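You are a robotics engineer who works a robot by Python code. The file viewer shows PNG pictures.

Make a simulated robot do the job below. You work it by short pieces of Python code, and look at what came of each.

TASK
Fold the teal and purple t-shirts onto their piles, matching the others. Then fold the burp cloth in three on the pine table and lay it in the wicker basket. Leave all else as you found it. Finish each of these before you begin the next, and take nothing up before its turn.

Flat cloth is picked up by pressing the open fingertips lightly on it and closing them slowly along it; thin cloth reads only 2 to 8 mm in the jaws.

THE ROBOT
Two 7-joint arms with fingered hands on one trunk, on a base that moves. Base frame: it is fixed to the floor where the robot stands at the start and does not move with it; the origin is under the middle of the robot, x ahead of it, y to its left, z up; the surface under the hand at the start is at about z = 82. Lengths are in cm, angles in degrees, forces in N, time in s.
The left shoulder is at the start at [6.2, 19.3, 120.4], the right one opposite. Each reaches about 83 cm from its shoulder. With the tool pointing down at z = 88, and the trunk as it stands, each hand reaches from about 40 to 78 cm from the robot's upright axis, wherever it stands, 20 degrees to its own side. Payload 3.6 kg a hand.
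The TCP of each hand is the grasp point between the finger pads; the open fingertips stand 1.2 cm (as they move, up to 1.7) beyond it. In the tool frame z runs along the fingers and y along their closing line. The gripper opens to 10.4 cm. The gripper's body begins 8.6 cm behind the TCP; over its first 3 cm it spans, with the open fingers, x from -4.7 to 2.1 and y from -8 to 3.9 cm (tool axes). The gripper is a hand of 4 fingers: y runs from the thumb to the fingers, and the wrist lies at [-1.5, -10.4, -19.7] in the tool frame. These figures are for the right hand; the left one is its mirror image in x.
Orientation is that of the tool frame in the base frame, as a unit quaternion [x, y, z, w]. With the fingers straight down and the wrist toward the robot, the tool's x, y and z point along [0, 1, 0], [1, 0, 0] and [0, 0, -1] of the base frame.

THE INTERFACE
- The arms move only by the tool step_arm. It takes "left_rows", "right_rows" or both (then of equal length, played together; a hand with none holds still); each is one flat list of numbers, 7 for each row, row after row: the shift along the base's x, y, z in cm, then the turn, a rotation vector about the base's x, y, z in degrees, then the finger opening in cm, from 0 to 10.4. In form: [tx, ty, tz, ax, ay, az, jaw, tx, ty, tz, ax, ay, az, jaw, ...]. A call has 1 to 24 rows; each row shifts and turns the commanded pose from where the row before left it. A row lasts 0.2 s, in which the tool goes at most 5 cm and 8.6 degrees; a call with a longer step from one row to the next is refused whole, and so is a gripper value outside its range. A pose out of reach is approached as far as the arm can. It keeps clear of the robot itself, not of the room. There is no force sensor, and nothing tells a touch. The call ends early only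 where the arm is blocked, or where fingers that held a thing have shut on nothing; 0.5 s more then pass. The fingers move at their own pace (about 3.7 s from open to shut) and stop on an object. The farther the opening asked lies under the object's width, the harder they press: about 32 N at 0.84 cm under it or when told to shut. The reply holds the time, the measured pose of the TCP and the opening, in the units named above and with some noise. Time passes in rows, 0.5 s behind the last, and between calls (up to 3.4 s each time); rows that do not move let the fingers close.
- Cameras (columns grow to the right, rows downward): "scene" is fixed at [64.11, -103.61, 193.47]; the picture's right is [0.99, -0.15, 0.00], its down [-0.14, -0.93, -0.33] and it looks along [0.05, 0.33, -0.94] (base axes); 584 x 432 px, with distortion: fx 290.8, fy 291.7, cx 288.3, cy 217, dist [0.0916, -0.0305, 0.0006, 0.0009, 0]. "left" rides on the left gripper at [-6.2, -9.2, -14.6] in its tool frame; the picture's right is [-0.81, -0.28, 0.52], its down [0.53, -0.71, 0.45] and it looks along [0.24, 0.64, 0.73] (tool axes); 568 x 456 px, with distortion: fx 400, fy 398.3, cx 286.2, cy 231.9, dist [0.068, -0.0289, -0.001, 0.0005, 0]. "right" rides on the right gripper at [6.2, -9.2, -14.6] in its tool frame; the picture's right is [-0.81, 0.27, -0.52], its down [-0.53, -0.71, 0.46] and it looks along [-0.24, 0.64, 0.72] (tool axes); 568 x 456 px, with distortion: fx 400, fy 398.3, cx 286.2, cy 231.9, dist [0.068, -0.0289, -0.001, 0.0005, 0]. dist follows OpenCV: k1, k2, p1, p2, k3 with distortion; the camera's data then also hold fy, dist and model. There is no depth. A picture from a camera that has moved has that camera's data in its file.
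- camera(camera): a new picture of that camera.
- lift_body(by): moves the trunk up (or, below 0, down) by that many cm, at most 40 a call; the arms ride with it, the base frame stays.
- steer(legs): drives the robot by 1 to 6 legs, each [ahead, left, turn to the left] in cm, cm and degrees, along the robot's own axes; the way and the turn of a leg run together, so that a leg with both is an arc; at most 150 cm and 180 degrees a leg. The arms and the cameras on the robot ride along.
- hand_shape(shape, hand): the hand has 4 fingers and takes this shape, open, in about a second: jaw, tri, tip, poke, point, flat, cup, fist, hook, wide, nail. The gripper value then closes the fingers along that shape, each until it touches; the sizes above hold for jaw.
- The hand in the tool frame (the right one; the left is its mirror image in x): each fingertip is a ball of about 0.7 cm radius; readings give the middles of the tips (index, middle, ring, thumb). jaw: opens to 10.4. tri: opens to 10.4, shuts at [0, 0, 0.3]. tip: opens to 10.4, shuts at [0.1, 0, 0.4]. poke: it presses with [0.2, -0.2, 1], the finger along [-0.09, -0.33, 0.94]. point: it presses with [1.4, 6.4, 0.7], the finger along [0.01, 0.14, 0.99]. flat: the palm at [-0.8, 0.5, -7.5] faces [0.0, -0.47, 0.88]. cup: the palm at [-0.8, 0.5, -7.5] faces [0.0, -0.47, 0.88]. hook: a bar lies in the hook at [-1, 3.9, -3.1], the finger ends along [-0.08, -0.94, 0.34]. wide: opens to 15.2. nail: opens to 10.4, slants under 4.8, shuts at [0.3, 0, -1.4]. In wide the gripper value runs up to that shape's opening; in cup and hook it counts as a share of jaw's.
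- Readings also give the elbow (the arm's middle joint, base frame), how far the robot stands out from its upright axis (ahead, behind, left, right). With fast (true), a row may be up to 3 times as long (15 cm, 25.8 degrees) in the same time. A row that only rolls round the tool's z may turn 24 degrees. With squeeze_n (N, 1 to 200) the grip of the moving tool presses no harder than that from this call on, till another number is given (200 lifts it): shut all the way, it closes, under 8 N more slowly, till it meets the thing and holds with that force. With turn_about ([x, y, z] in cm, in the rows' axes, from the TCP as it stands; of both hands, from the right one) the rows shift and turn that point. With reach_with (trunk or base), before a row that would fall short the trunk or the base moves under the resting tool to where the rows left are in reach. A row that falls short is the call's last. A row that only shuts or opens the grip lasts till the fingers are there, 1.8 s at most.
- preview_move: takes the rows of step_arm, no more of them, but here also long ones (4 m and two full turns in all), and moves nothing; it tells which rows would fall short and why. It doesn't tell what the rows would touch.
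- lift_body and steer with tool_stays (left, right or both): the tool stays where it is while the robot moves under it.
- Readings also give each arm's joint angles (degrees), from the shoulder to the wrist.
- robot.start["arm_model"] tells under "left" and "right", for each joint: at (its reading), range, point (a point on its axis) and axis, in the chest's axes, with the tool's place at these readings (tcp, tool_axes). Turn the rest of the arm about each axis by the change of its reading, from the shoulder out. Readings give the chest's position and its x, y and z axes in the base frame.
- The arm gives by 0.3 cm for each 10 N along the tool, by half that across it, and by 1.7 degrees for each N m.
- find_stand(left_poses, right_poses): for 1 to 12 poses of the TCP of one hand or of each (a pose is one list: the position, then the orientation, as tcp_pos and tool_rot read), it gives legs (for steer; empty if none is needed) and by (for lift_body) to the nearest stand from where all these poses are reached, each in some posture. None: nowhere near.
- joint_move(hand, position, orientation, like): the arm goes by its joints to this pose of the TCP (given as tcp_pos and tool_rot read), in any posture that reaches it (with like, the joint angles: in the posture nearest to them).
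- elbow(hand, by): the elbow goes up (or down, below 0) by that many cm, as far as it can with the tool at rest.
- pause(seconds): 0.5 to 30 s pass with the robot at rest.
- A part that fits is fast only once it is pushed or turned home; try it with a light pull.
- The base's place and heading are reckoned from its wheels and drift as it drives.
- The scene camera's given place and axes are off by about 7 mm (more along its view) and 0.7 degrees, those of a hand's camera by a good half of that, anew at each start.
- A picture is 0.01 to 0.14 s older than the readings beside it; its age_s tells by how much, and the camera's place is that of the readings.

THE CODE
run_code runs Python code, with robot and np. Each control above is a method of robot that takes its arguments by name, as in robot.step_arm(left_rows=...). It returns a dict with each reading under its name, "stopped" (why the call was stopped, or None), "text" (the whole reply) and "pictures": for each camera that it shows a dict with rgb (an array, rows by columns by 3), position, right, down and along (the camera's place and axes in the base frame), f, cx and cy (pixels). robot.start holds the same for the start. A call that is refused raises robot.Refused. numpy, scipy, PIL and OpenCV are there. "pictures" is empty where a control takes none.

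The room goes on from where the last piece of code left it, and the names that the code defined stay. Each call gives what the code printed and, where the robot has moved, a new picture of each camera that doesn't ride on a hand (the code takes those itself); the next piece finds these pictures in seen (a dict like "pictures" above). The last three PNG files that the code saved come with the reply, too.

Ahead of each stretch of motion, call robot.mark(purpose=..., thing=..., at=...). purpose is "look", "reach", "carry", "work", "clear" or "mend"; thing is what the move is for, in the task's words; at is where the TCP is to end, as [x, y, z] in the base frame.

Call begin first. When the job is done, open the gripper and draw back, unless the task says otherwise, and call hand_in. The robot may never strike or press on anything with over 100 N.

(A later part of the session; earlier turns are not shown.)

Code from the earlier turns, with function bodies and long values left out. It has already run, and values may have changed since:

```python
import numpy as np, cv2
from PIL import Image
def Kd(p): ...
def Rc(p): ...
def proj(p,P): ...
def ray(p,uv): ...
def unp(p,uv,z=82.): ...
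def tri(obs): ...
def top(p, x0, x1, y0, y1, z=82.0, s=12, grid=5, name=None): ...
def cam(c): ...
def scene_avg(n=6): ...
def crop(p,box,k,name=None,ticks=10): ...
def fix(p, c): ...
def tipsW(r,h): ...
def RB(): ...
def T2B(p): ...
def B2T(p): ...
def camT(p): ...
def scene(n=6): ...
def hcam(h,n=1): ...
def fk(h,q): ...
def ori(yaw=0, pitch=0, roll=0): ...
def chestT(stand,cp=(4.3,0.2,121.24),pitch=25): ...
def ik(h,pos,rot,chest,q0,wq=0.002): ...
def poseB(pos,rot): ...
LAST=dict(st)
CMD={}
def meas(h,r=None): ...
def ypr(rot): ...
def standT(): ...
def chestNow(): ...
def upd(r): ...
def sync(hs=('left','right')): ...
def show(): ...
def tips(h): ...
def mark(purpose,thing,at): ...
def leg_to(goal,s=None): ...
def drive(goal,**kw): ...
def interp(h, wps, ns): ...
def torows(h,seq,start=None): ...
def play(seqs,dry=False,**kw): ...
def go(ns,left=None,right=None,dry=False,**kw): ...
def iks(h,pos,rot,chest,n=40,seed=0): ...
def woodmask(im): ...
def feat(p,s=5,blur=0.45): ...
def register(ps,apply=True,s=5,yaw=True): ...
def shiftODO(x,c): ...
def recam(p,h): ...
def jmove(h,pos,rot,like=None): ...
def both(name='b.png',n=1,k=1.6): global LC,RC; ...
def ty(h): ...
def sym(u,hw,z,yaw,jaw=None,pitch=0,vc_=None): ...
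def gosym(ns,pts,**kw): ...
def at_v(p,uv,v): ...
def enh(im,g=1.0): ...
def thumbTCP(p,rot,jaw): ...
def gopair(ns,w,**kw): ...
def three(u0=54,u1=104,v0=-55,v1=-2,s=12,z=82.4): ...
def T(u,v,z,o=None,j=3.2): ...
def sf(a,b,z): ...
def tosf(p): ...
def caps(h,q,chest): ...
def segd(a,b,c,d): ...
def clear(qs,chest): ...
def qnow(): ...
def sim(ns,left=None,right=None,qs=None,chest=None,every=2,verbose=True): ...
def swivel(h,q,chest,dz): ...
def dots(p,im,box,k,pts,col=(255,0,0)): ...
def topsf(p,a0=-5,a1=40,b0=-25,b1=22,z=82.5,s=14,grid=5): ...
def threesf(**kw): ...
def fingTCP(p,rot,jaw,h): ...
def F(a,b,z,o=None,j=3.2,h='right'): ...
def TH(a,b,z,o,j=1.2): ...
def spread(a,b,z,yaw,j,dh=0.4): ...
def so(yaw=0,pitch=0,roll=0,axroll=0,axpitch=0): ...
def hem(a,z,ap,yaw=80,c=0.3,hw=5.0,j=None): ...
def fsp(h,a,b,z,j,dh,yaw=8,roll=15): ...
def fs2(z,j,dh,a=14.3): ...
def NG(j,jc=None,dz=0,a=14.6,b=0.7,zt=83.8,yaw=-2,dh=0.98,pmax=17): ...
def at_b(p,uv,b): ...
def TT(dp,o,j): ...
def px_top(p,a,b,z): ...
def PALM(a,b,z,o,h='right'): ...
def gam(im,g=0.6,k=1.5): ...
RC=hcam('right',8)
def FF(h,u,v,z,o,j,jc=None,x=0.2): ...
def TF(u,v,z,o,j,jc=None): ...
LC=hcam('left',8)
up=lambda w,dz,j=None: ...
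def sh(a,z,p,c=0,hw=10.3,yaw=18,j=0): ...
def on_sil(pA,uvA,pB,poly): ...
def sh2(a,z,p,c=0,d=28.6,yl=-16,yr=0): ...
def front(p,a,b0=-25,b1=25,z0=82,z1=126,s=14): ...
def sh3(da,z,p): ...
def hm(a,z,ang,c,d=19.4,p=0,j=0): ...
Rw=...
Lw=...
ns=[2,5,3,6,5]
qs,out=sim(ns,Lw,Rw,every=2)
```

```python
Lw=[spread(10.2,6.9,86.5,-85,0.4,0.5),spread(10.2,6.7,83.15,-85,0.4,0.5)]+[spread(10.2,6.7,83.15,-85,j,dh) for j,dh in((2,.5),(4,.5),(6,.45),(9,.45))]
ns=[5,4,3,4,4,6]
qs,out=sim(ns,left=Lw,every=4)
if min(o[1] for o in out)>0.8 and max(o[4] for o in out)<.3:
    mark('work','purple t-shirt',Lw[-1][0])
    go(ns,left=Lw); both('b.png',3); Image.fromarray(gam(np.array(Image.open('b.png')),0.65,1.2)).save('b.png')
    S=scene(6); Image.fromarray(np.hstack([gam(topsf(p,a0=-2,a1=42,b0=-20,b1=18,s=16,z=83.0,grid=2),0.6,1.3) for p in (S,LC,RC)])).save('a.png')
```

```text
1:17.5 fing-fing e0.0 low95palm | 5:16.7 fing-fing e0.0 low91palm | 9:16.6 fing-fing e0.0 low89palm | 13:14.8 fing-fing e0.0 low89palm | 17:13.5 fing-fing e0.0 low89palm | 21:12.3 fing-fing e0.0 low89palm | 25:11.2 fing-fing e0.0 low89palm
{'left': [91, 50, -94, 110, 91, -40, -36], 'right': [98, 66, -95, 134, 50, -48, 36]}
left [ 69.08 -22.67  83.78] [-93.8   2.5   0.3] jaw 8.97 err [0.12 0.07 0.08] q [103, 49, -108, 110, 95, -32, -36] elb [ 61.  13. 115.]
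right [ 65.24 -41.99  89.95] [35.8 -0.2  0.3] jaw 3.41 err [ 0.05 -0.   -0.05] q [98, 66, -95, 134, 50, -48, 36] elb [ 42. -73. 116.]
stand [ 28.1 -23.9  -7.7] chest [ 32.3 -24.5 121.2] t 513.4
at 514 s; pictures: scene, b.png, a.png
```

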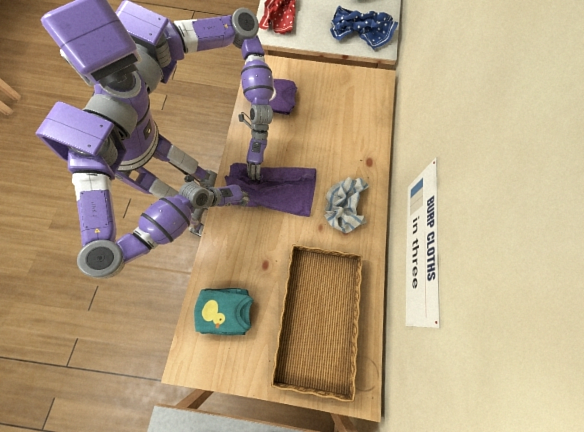

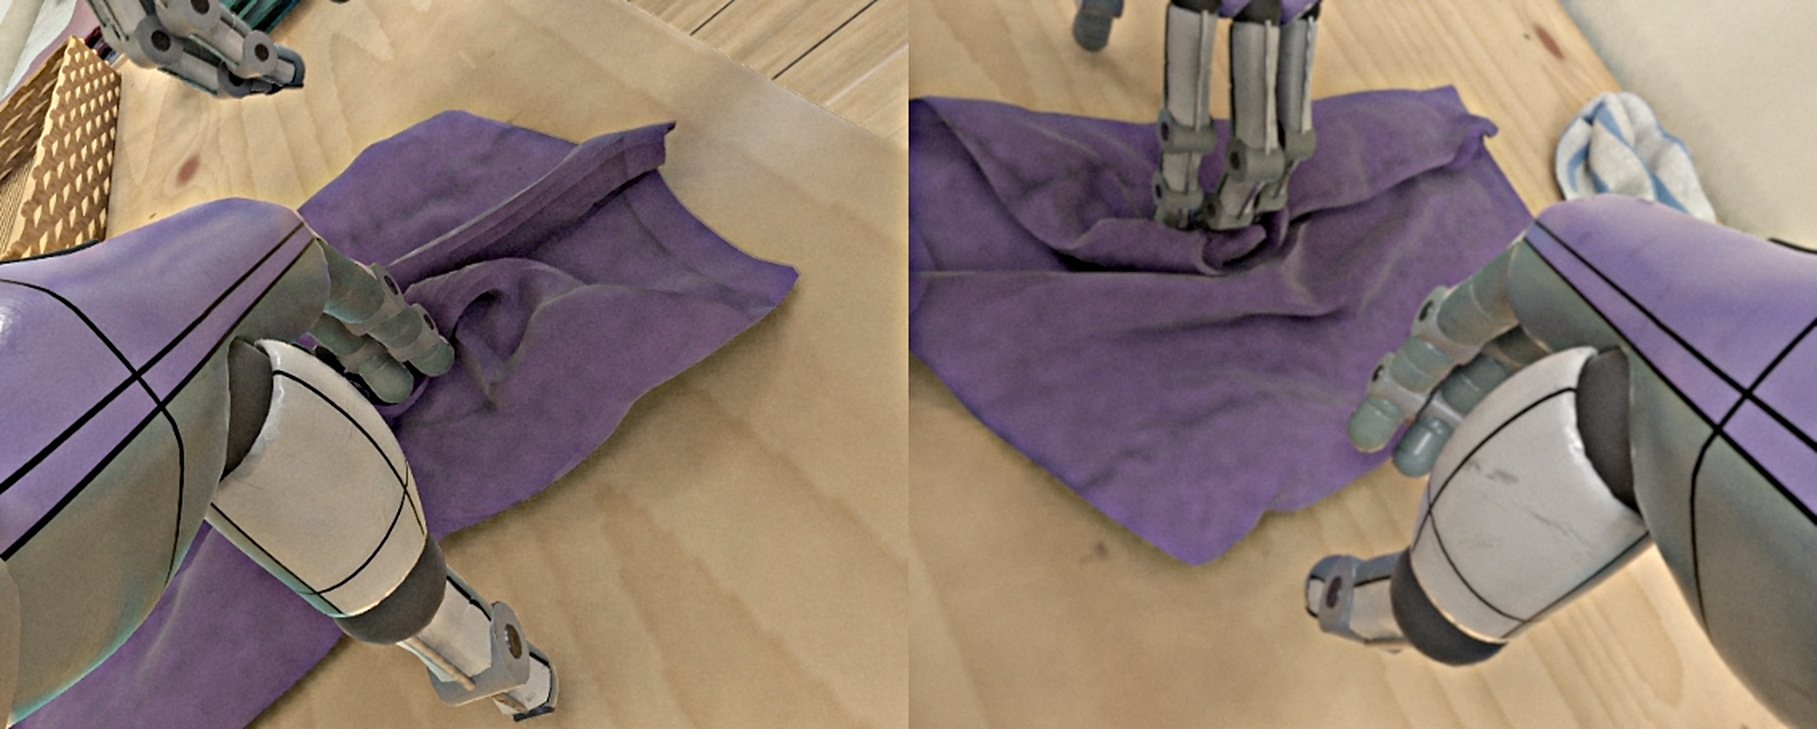

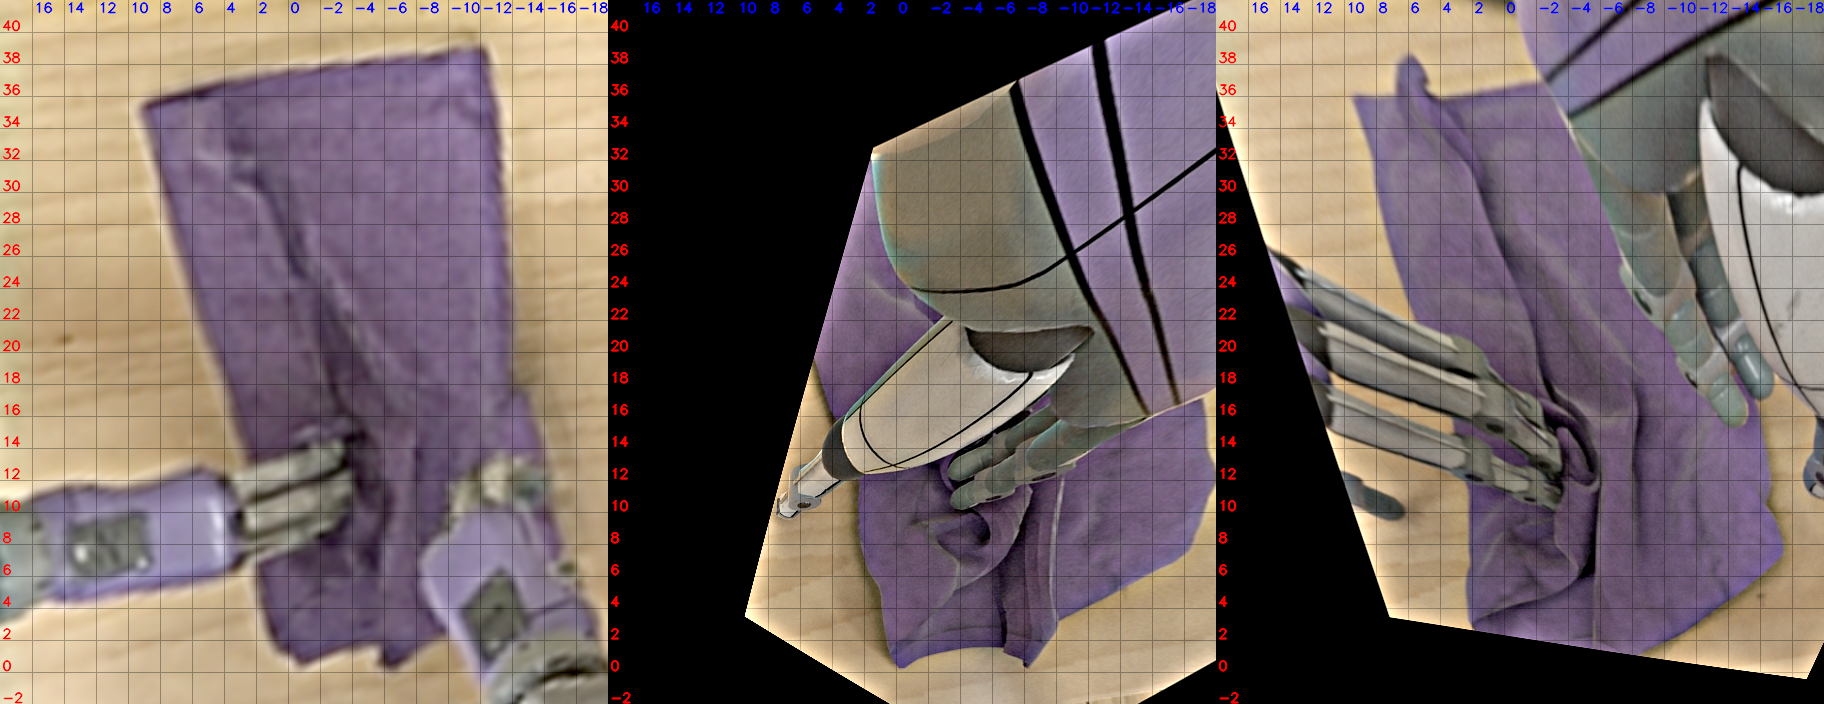

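```python
sync()
pr=(sf(10.6,-15.6,83.25),so(14),3.2)
Rw=[up(pr,3.5),up(pr,1.7)]
ns=[5,2]
qs,out=sim(ns+[2],right=Rw+[pr],every=2)
if max(o_[4] for o_ in out)<0.1 and min(o_[1] for o_ in out)>1:
    mark('reach','purple t-shirt',pr[0])
    go(ns,right=Rw); both('b.png',3); S=scene(6); Image.fromarray(np.hstack([gam(topsf(p,a0=-2,a1=26,b0=-22,b1=8,s=20,z=83.0,grid=2),0.6,1.3) for p in (S,LC,RC)])).save('a.png')
    Image.fromarray(gam(np.array(Image.open('b.png')),0.65,1.2)).save('b.png')
    for h_ in CMD: print([np.r_[tosf(t),round(t[2],1)] for t in tips(h_)])
```

```text
0:10.7 fing-fing e0.0 low95palm | 2:10.0 fing-fing e0.0 low94palm | 4:10.1 fing-fing e0.0 low92palm | 6:10.1 fing-fing e0.0 low90palm | 8:10.1 fing-fing e0.0 low89palm
{'left': [103, 49, -108, 110, 95, -32, -36], 'right': [82, 52, -94, 132, 19, -72, 79]}
left [ 69.02 -22.77  83.81] [-93.8   2.5   0.3] jaw 9.0 err [-0.05 -0.1   0.03] q [103, 49, -108, 110, 95, -32, -36] elb [ 61.  13. 115.]
right [ 66.19 -39.68  84.99] [ 4.9 -0.   0.2] jaw 3.24 err [0.02 0.03 0.04] q [84, 52, -93, 134, 21, -73, 78] elb [ 47. -69. 110.]
stand [ 28.1 -23.9  -7.7] chest [ 32.3 -24.5 121.2] t 515.5
[array([10.6, -3.7, 83.6]), array([12.3, -3.5, 83.8]), array([14. , -3.4, 84. ]), array([10.2,  6.8, 83.2])]
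[array([ 12.7, -14.4,  84.6]), array([ 13. , -16.1,  84.6]), array([ 13.6, -17.6,  84.9]), array([  8.3, -16.1,  84.7])]
at 515 s; pictures: scene, a.png, b.png
```

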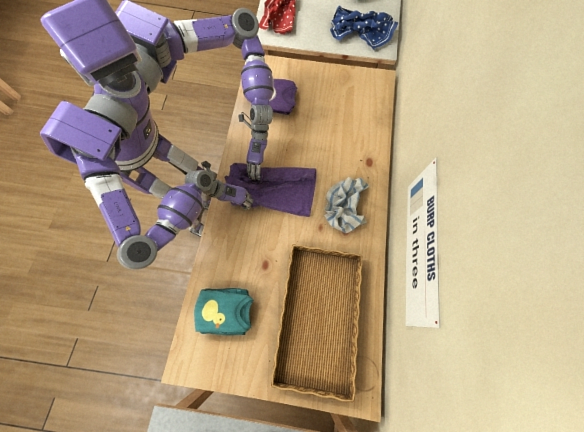

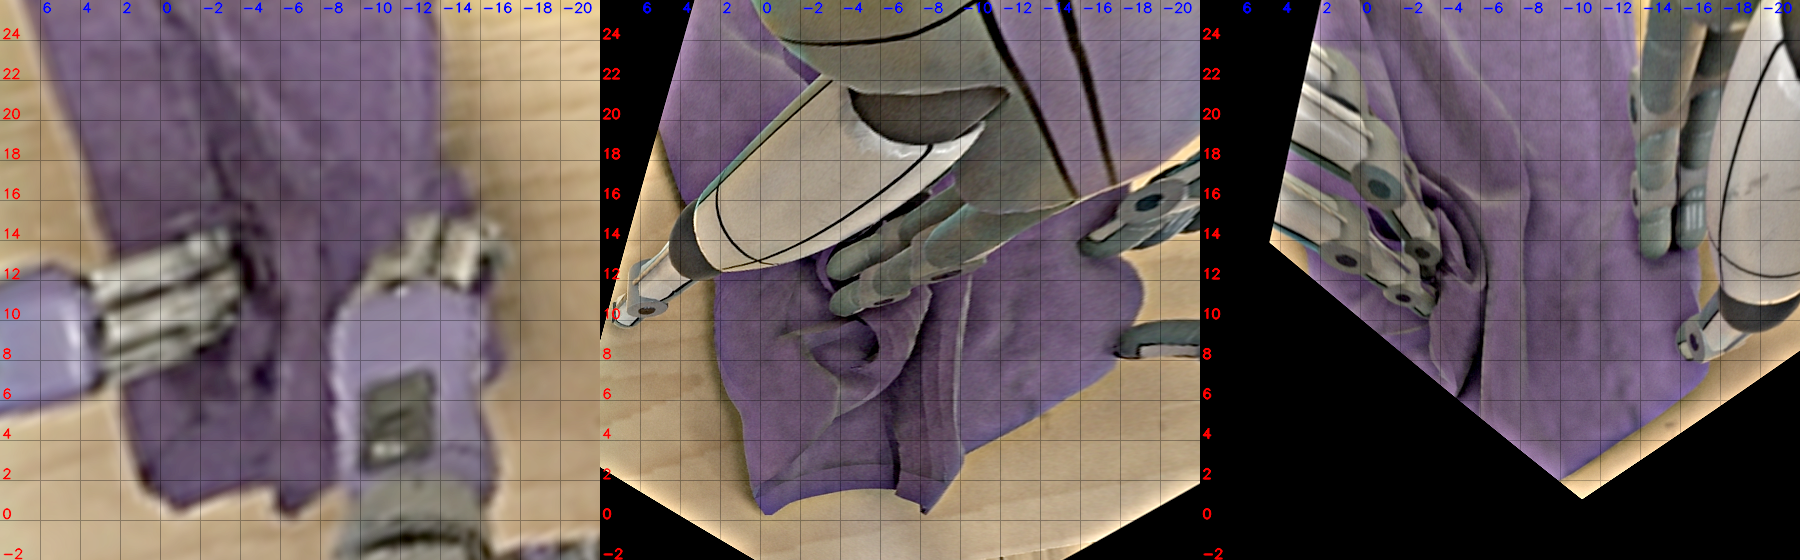

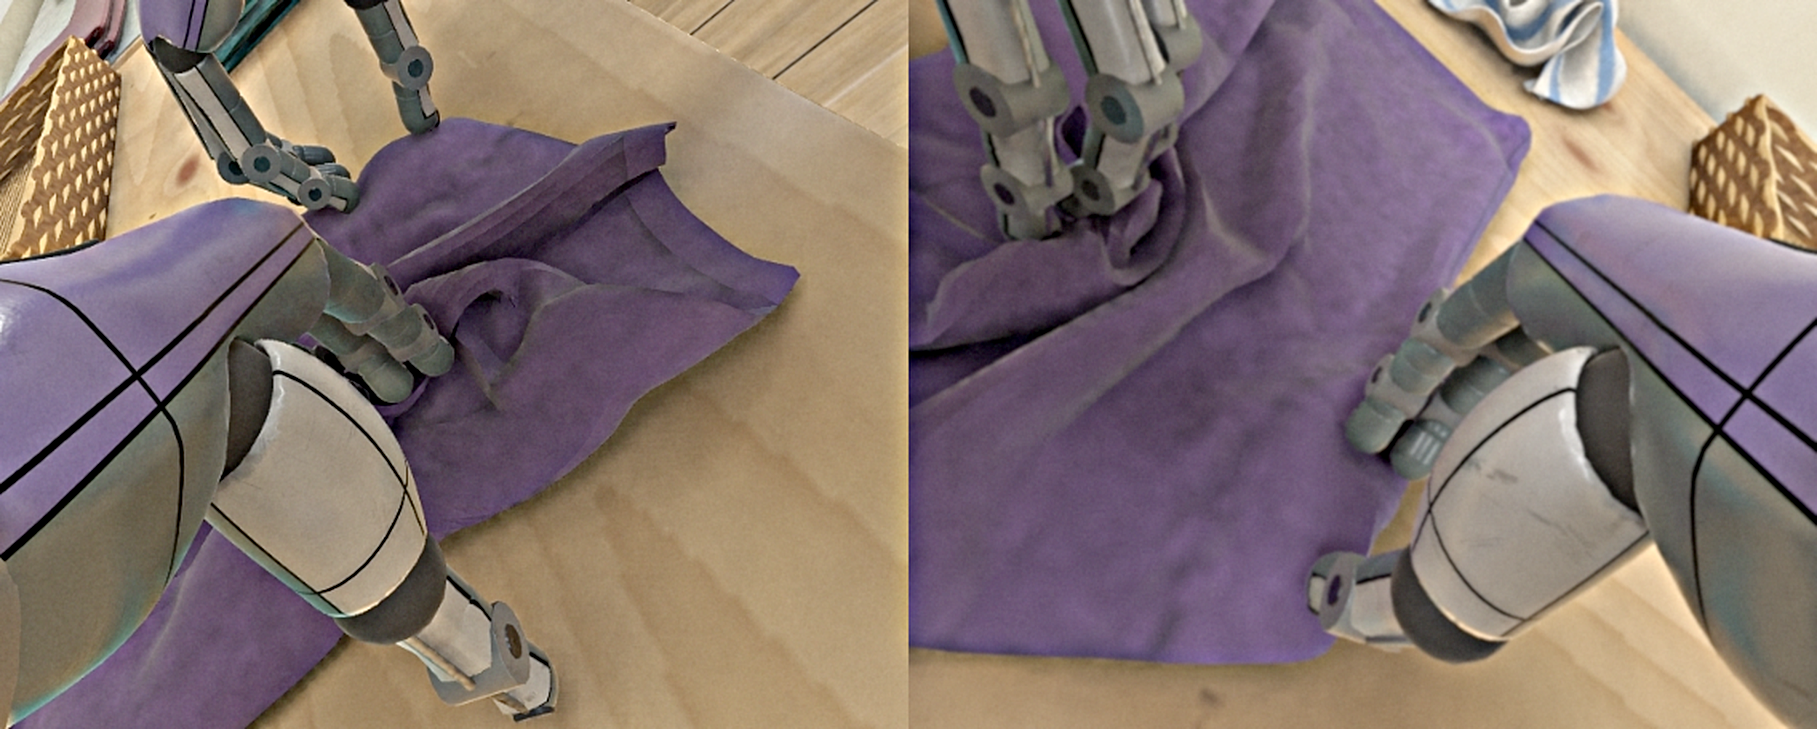

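```python
pr=(sf(10.5,-15.3,83.3),so(14),3.2)
go([3,8,3],right=[pr,(pr[0]+[0,0,.05],None,0),(None,)],squeeze_n=20)
print(LAST['right_fingertips'])
p0=CMD['left'][0].copy(); eb=sf(0,1,0)-sf(0,0,0); ea=sf(1,0,0)-sf(0,0,0)
Lw=[(p0+[0,0,-0.3],None,None),(p0+[0,0,-0.3]+5.8*eb,None,None)]
Rw=[(pr[0]+[0,0,.4],None,0),(pr[0]+[0,0,.6]+1.4*eb,None,0)]
mark('mend','purple t-shirt',Lw[-1][0])
go([2,8],Lw,Rw); both('b.png',3); Image.fromarray(gam(np.array(Image.open('b.png')),0.65,1.2)).save('b.png')
S=scene(6); Image.fromarray(np.hstack([gam(topsf(p,a0=-2,a1=42,b0=-20,b1=18,s=16,z=83.0,grid=2),0.6,1.3) for p in (S,LC,RC)])).save('a.png')
```

```text
left [ 69.   -22.77  83.81] [-93.8   2.5   0.3] jaw 9.0 err [-0.07 -0.1   0.03] q [103, 49, -108, 110, 95, -32, -36] elb [ 61.  13. 115.]
right [ 66.18 -39.38  83.47] [4.9 0.1 0.1] jaw 0.86 err [0.06 0.02 0.12] q [82, 51, -94, 132, 19, -72, 79] elb [ 46. -69. 109.]
stand [ 28.1 -23.9  -7.7] chest [ 32.3 -24.5 121.2] t 519.1
[[0.63, 1.29, 0.45], [-1.13, 1.08, 0.42], [-2.74, 0.65, -0.02], [0.17, -0.49, 0.16]]
left [ 69.91 -16.99  83.54] [-93.9   2.6   0.5] jaw 9.05 err [-0.09 -0.04  0.06] q [100, 58, -106, 109, 105, -36, -51] elb [ 58.  17. 115.]
right [ 66.34 -38.    83.91] [ 4.9 -0.   0.2] jaw 0.6 err [0.01 0.02 0.01] q [84, 49, -94, 132, 19, -75, 80] elb [ 48. -68. 108.]
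stand [ 28.1 -23.9  -7.7] chest [ 32.3 -24.5 121.3] t 521.6
at 522 s; pictures: scene, b.png, a.png
```

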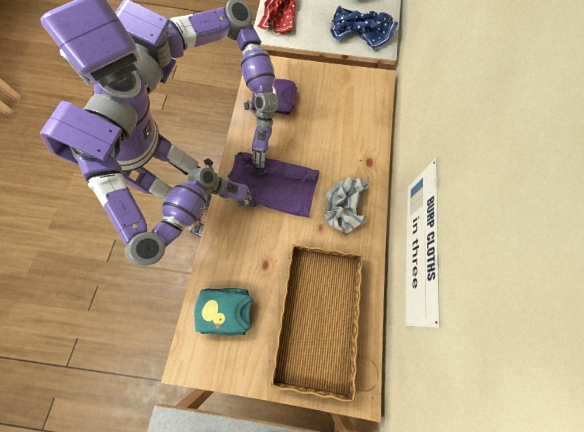

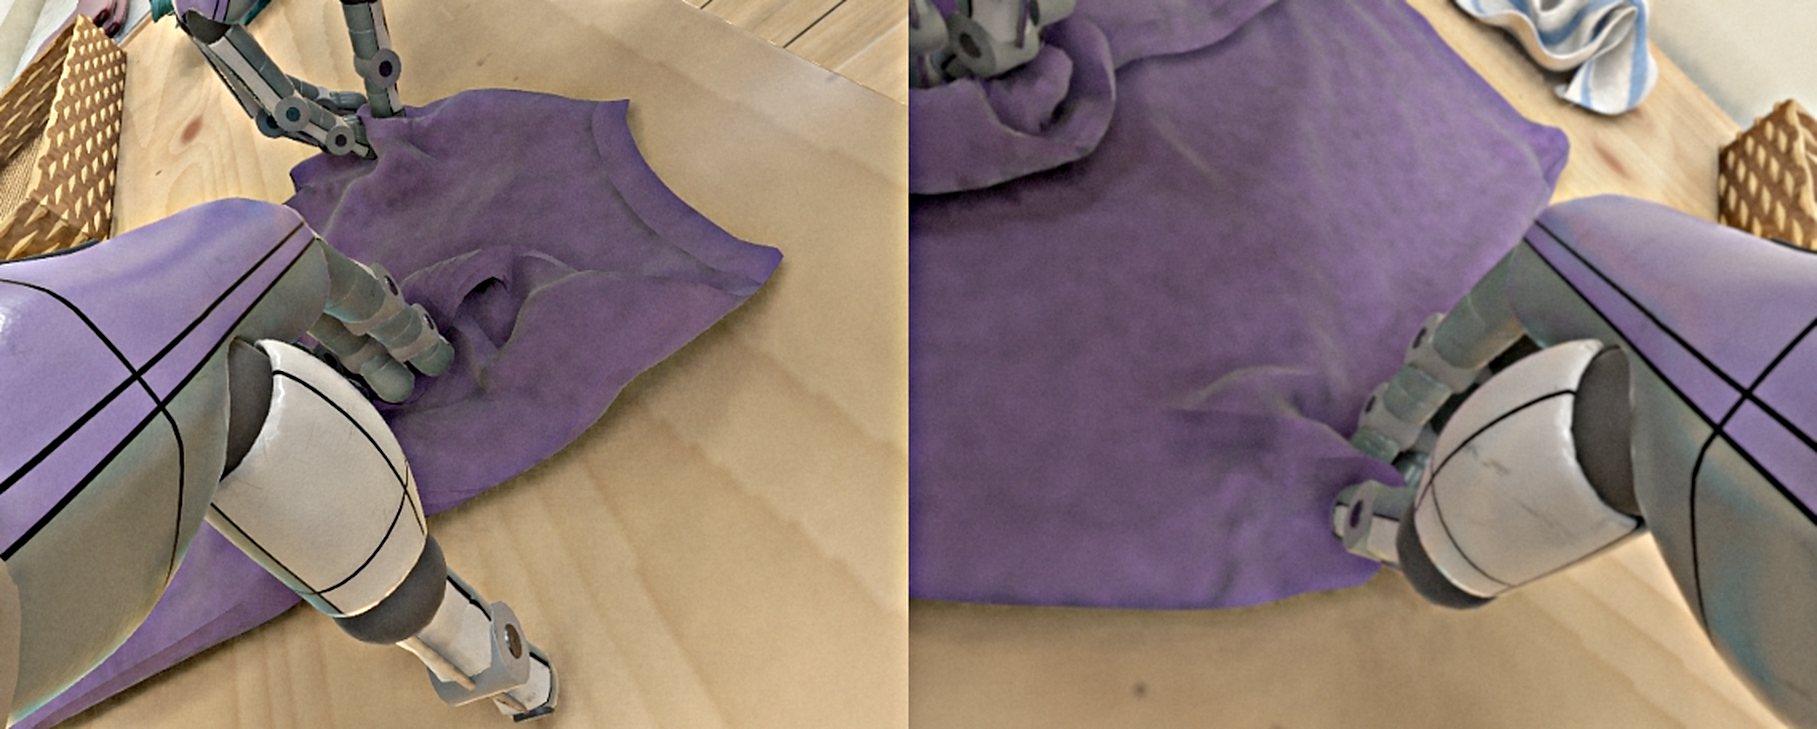

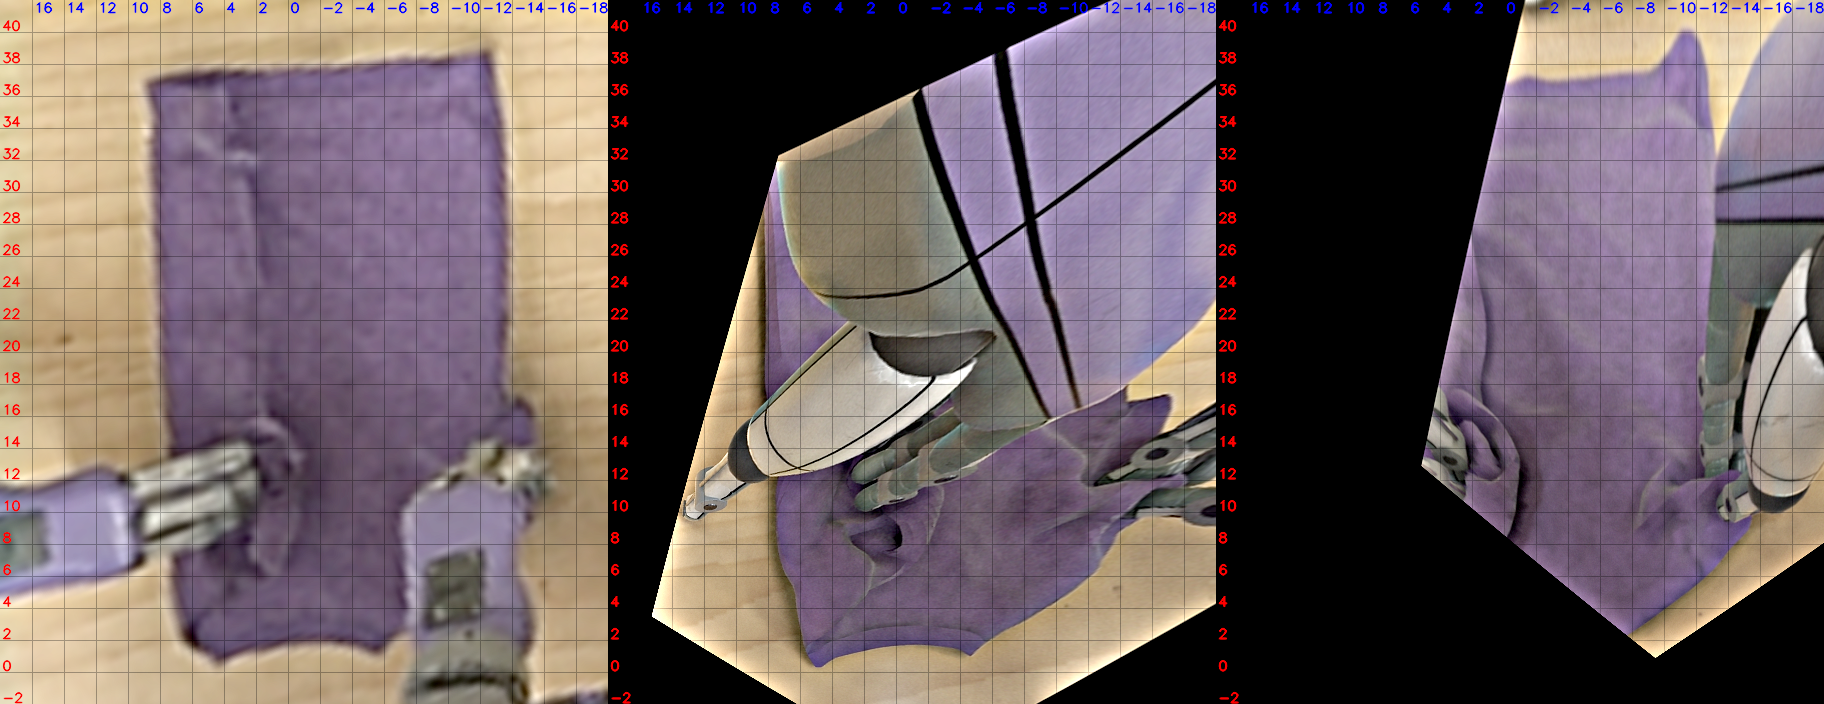

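```python
Lw=[(p0+[0,0,3.5]+5.8*eb,None,8.0),(sf(10.5,5.5,89.5),so(-70,0),4.0)]
mark('clear','purple t-shirt',Lw[-1][0])
go([3,6],left=Lw); both('b.png',3); Image.fromarray(gam(np.array(Image.open('b.png')),0.65,1.2)).save('b.png')
S=scene(6); Image.fromarray(np.hstack([gam(topsf(p,a0=-2,a1=24,b0=-14,b1=12,s=23,z=84.0,grid=2),0.6,1.3) for p in (S,LC,RC)])).save('a.png')
```

```text
left [ 69.36 -18.89  89.48] [-79.6  -0.    0.1] jaw 4.06 err [-0.08 -0.02 -0.02] q [111, 59, -108, 122, 83, -36, -11] elb [ 58.  17. 118.]
right [ 66.35 -37.99  83.9 ] [ 4.9 -0.   0.2] jaw 0.6 err [0.02 0.02 0.  ] q [84, 49, -95, 132, 19, -75, 80] elb [ 48. -68. 108.]
stand [ 28.1 -23.9  -7.7] chest [ 32.3 -24.5 121.3] t 524.3
at 524 s; pictures: scene, b.png, a.png
```

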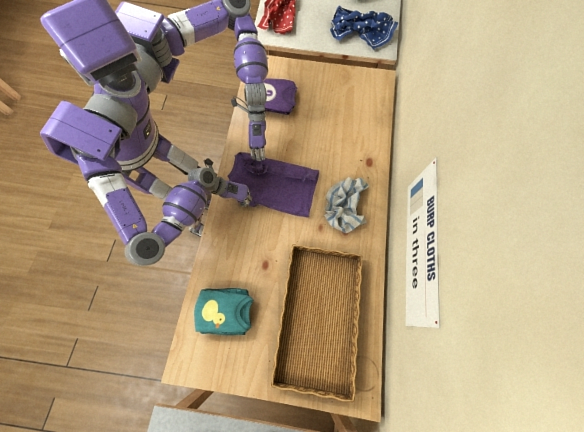

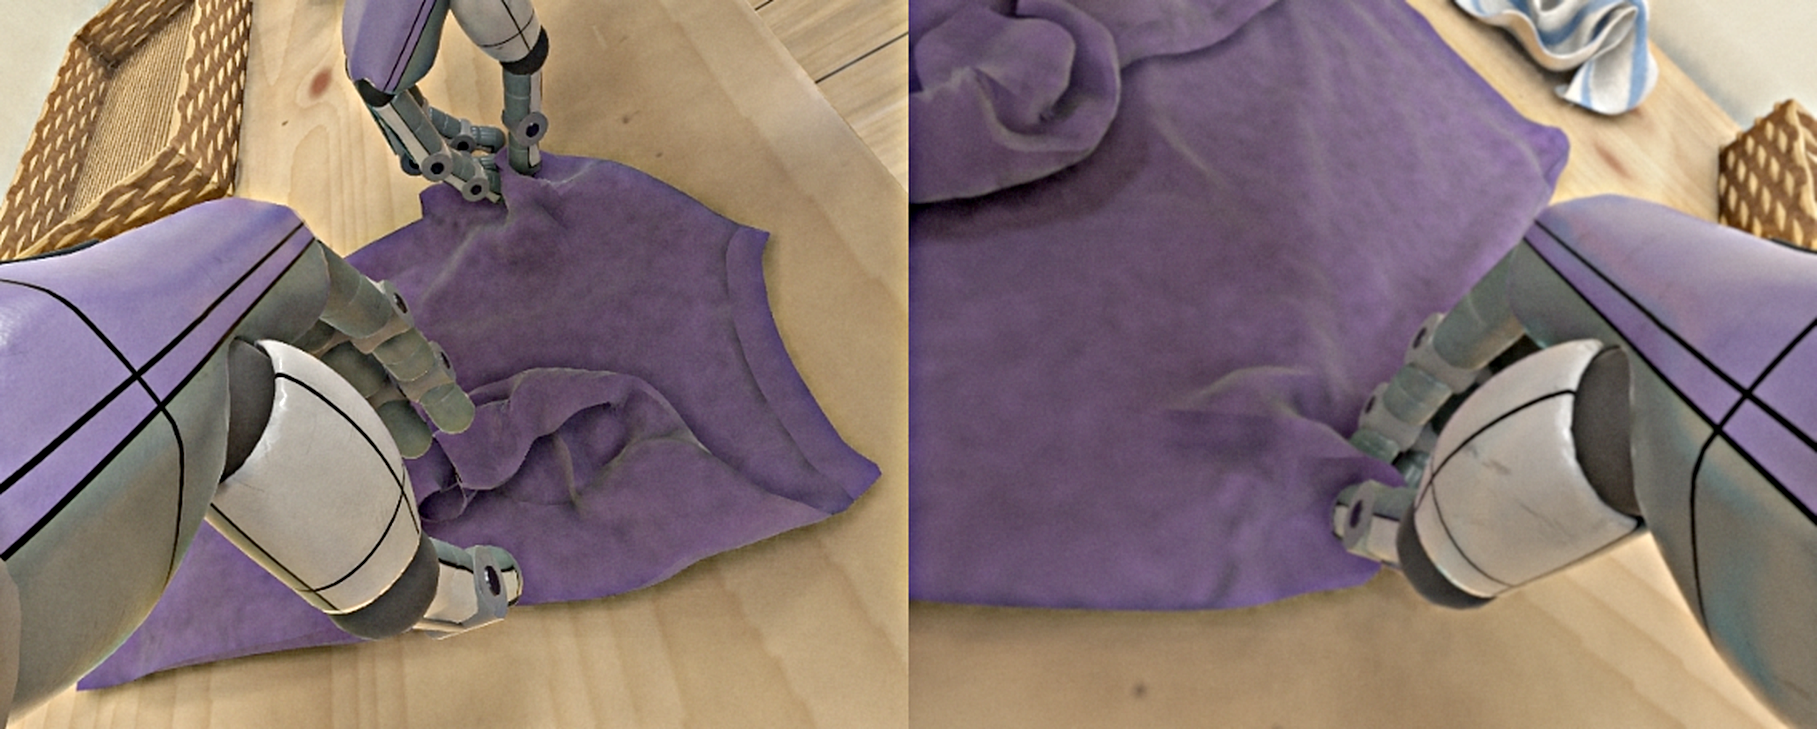

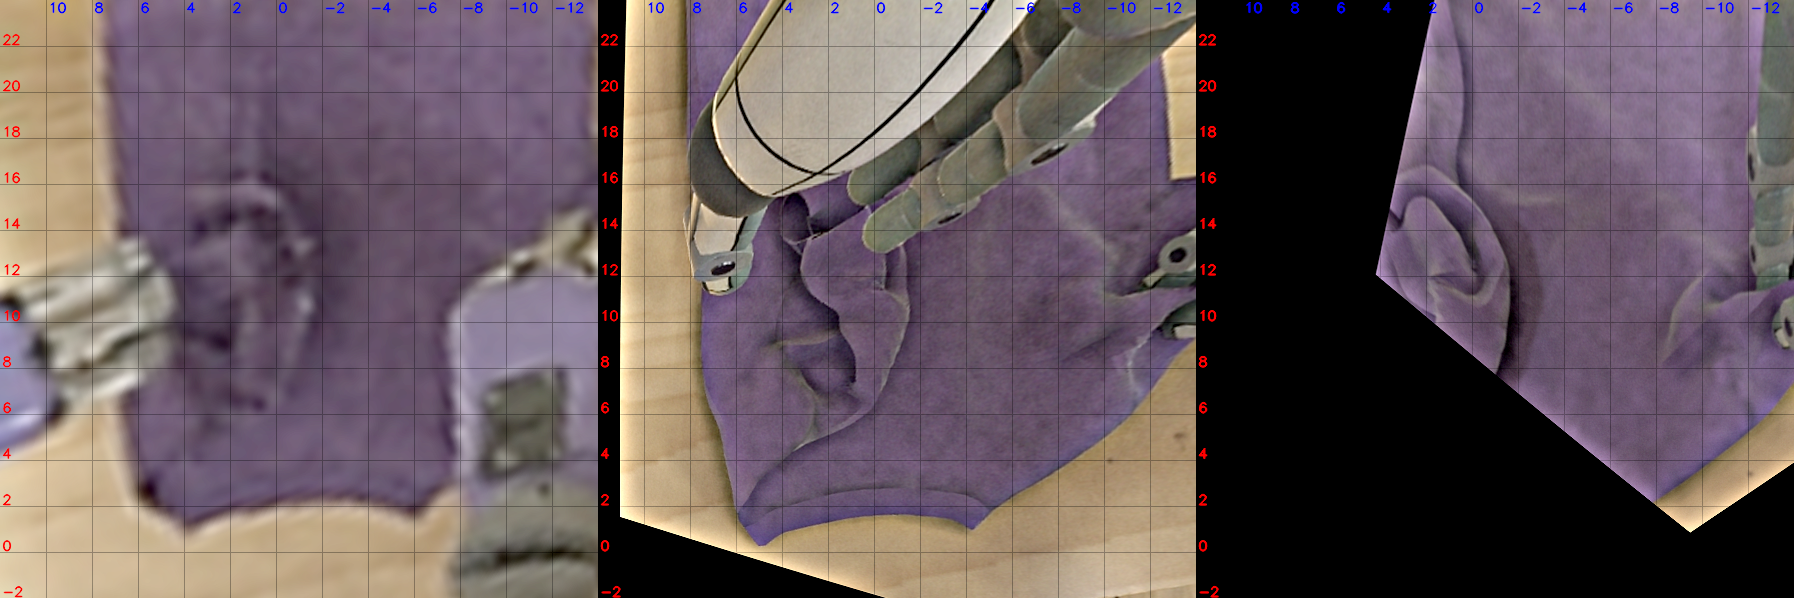

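```python
pl=(sf(33.6,-11.6,83.08),so(-9,0,0,-5),3.2)
Lw=[(sf(24,-2,90),so(-38,0,0,-2),3.6),up(pl,3.5),up(pl,1.5)]
ns=[6,6,2]
qs,out=sim(ns+[2],left=Lw+[pl],every=2)
if max(o_[4] for o_ in out)<0.1 and min(o_[1] for o_ in out)>1:
    mark('reach','purple t-shirt',pl[0])
    go(ns,left=Lw); both('b.png',3); S=scene(6); Image.fromarray(np.hstack([gam(topsf(p,a0=14,a1=42,b0=-20,b1=2,s=26,z=82.7,grid=2),0.6,1.3) for p in (S,LC,RC)])).save('a.png')
    Image.fromarray(gam(np.array(Image.open('b.png')),0.65,1.2)).save('b.png')
    for h_ in CMD: print([np.r_[tosf(t),round(t[2],1)] for t in tips(h_)])
```

```text
1:11.2 fing-fing e0.0 low95palm | 3:11.2 fing-fing e0.0 low95palm | 5:11.6 thumb-fing e0.0 low95palm | 7:10.2 cam-palm e0.0 low95palm | 9:9.2 cam-fing e0.0 low94palm | 11:9.4 cam-fing e0.0 low92palm | 13:8.0 cam-fing e0.0 low90palm | 15:7.0 cam-fing e0.0 low88palm
{'left': [98, 6, -97, 61, 46, -49, 65], 'right': [84, 49, -95, 132, 19, -75, 80]}
left [ 89.44 -39.42  84.51] [-18.4   0.6  -5.1] jaw 3.26 err [-0.07  0.02 -0.07] q [100, 7, -97, 64, 48, -50, 65] elb [ 67.  -9. 112.]
right [ 66.37 -38.    83.9 ] [ 4.9 -0.   0.2] jaw 0.6 err [0.03 0.01 0.  ] q [84, 49, -94, 132, 20, -75, 80] elb [ 48. -68. 108.]
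stand [ 28.1 -23.9  -7.7] chest [ 32.3 -24.5 121.2] t 527.5
[array([ 35.7, -12.6,  84.1]), array([ 36. , -10.9,  84. ]), array([36.4, -9.3, 84.3]), array([ 31.3, -11.2,  84.2])]
[array([ 11.7, -13.1,  83.5]), array([ 11.8, -14.7,  83.5]), array([ 11.7, -16.4,  83.9]), array([ 10.1, -13.9,  83.8])]
at 527 s; pictures: scene, a.png, b.png
```

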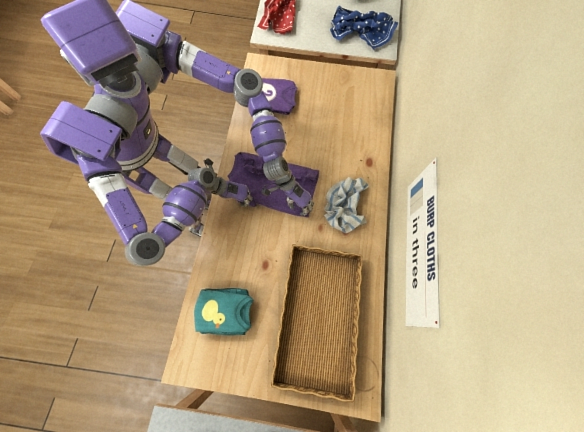

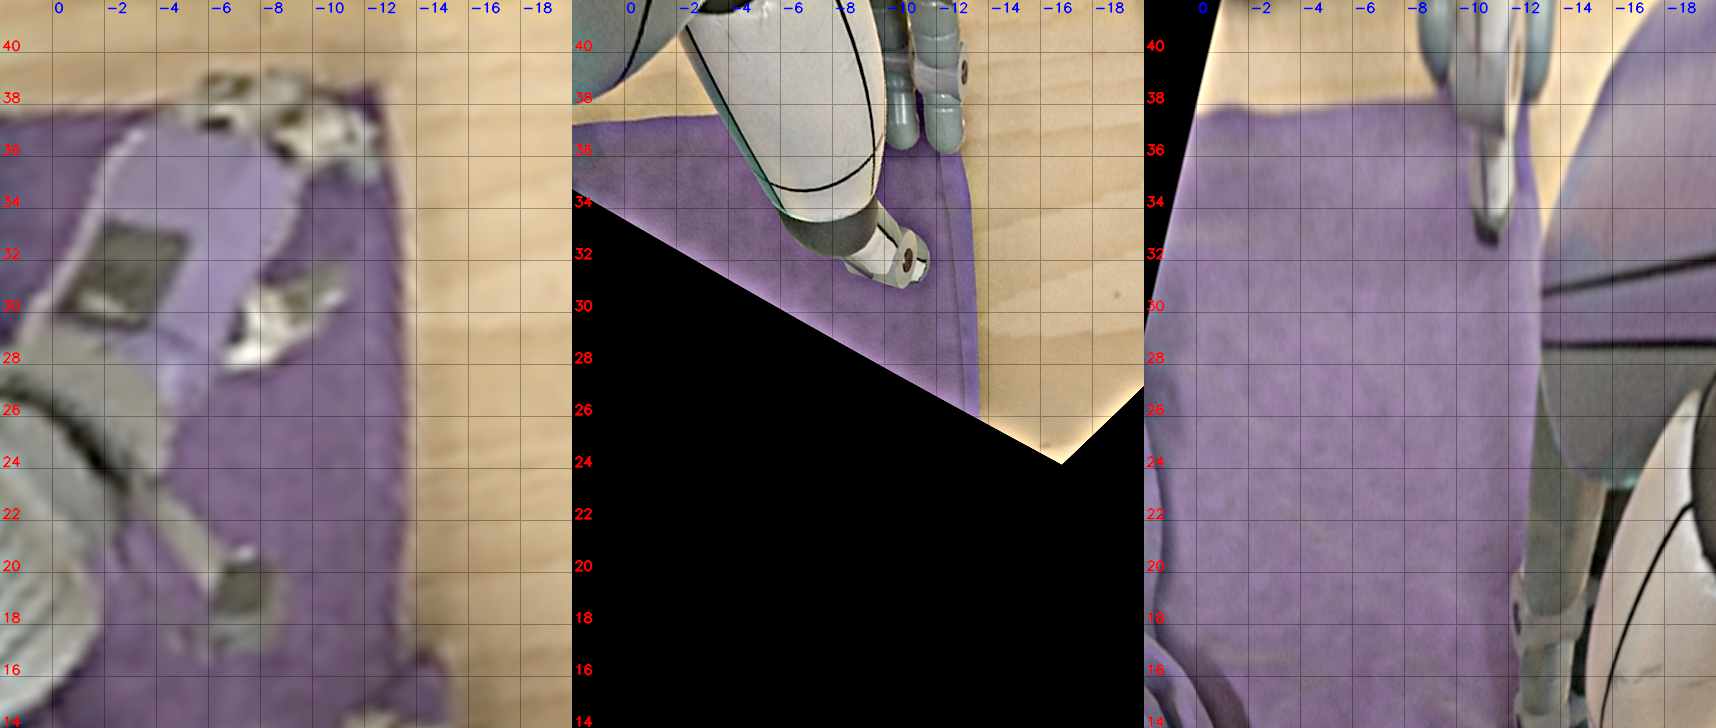

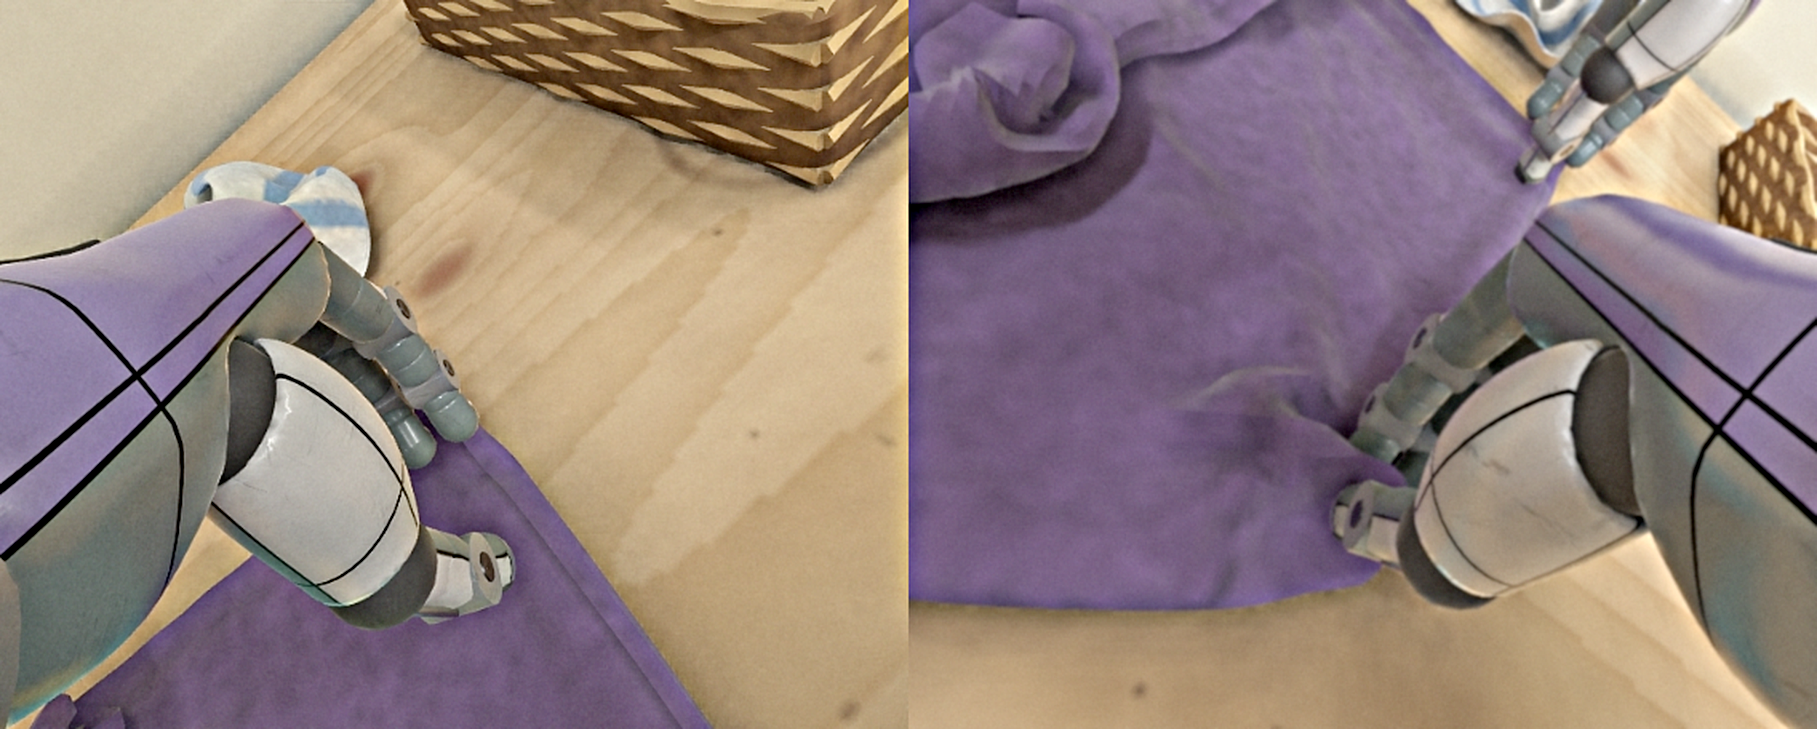

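```python
pl=(sf(33.7,-12.0,83.08),so(2,0,0,-5),3.2)
for yw,pt,rl in ((3,28,-20),(3,28,-35),(3,28,-45),(0,15,-40),(-15,25,-40),(20,25,-40),(20,40,-45),(0,40,-50)):
    print(yw,pt,rl)
    Lw=[pl,(sf(33.7,-11.2,85.2),so(1,0,0,-16),0),(sf(33.7,-8.3,86.4),so(0,0,0,-35),0),(sf(33.8,-1.2,85.6),so(-1,0,0,-57),0)]
    Rw=[(None,),(sf(10.6,-13,86.3),so(12,8,0,rl*.2),0),(sf(10.6,-9.5,87.3),so(8,pt*.7,0,rl*.6),0),(sf(10.6,-3.8,85.6),so(yw,pt,0,rl),0)]
    qs,out=sim([2,4,5,8],Lw,Rw,every=2,verbose=False); print('  ',min(o_[1] for o_ in out),max(o_[4] for o_ in out),out[-1],np.round(qs['right']))
```

```text
3 28 -20
   7.9 0.0 (18, np.float64(13.9), 'cam', 'fing', np.float64(0.0), np.float64(85.7), 'palm') [  76.   14. -105.  119.  -17. -115.   81.]
3 28 -35
   7.9 0.0 (18, np.float64(12.9), 'fore', 'fing', np.float64(0.0), np.float64(85.7), 'palm') [  63.   10.  -93.  112.  -32. -115.   53.]
3 28 -45
   7.9 0.0 (18, np.float64(12.0), 'fore', 'fing', np.float64(0.0), np.float64(85.7), 'palm') [ 110.  -17. -136.  107.   39. -115.  109.]
0 15 -40
   7.9 0.0 (18, np.float64(9.9), 'upper', 'fore2', np.float64(0.0), np.float64(85.7), 'palm') [ 107.  -11. -125.  104.   43. -115.  105.]
-15 25 -40
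   7.9 1.6 (18, np.float64(10.8), 'fore', 'fore2', np.float64(1.6), np.float64(85.6), 'cam') [ 111.  -23. -139.   98.   53. -115.  124.]
20 25 -40
   7.9 0.0 (18, np.float64(12.3), 'cam', 'fing', np.float64(0.0), np.float64(85.7), 'palm') [  88.   11. -109.  119.    5. -111.   67.]
20 40 -45
   7.9 0.0 (18, np.float64(13.0), 'fore', 'fing', np.float64(0.0), np.float64(85.7), 'palm') [  88.   13. -118.  121.  -11. -109.   66.]
0 40 -50
   7.9 0.0 (18, np.float64(12.3), 'fore', 'fing', np.float64(0.0), np.float64(82.1), 'cam') [  63.    8. -103.  105.  -44. -115.   45.]
at 527 s; pictures: none, as the robot has not moved
```

```python
go([3,8,3],left=[pl,(pl[0]+[0,0,.05],None,0),(None,)],squeeze_n=20)
print(LAST['left_fingertips'])
Lw=[(sf(33.7,-11.2,85.2),so(1,0,0,-16),0)]; Rw=[(sf(10.6,-13.0,86.2),so(15,8,0,-9),0)]
mark('work','purple t-shirt',sf(10.6,-4,85))
go([4],Lw,Rw); both('b.png',3); Image.fromarray(gam(np.array(Image.open('b.png')),0.65,1.2)).save('b.png')
print(LAST['left_fingertips'],LAST['right_fingertips'])
Lw=[(sf(33.7,-8.4,86.4),so(0,0,0,-35),0),(sf(33.8,-4.0,85.7),so(-1,0,0,-53),0)]
Rw=[(sf(10.6,-10.3,87.3),so(17,20,0,-26),0),(sf(10.6,-6.3,86.2),so(19,30,0,-42),0)]
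qs,out=sim([5,5],Lw,Rw,every=2); r=go([5,5],Lw,Rw,dry=True)
```

```text
left [ 89.45 -39.9   83.18] [-7.6 -0.1 -5.4] jaw 0.31 err [-0.09 -0.05  0.05] q [98, 3, -98, 59, 44, -55, 77] elb [ 66. -11. 111.]
right [ 66.34 -38.    83.91] [ 4.9 -0.   0.2] jaw 0.6 err [0.01 0.02 0.01] q [84, 49, -94, 132, 20, -75, 80] elb [ 48. -68. 108.]
stand [ 28.1 -23.9  -7.7] chest [ 32.3 -24.5 121.2] t 531.1
[[-0.63, 0.81, 0.33], [1.07, 0.6, 0.21], [2.65, 0.37, -0.01], [0.03, 0.24, -0.08]]
left [ 89.59 -39.1   85.26] [ -8.7  -0.4 -16.2] jaw 0.0 err [-0.08 -0.04  0.06] q [98, 12, -94, 68, 46, -48, 78] elb [ 67.  -6. 111.]
right [ 66.56 -37.13  86.26] [ 7.1  5.5 -8.8] jaw 0.6 err [-0.02  0.02  0.06] q [85, 43, -96, 135, 12, -88, 79] elb [ 50. -66. 108.]
stand [ 28.1 -23.9  -7.7] chest [ 32.3 -24.5 121.2] t 532.4
[[-0.53, 0.79, 0.53], [1.16, 0.51, 0.31], [2.69, 0.22, 0.03], [0.02, -0.1, 0.09]] [[0.5, 1.3, 0.37], [-1.12, 1.07, 0.36], [-2.72, 0.49, 0.0], [0.1, -0.38, 0.11]]
1:9.5 cam-fing e0.0 low90palm | 3:10.1 cam-fing e0.0 low90palm | 5:10.8 cam-fing e0.0 low89palm | 7:11.5 cam-fing e0.0 low88palm | 9:12.4 cam-fing e0.0 low86palm
{'left': [79, 29, -72, 68, 95, -19, 27], 'right': [88, 16, -111, 124, -2, -112, 65]}
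left rows 10 max step 1.05 3.8
right rows 10 max step 0.99 3.6
every row is in reach
left fingertips at the last pose, as now bent (base frame): [[78.4, -58.1, 85.9], [78.6, -57.0, 84.6], [78.9, -55.7, 83.6], [77.7, -57.1, 85.6]]
right fingertips at the last pose, as now bent (base frame): [[57.7, -48.5, 85.9], [57.4, -49.7, 86.9], [56.7, -50.8, 88.1], [55.9, -48.8, 86.0]]
at 532 s; pictures: scene, b.png
```

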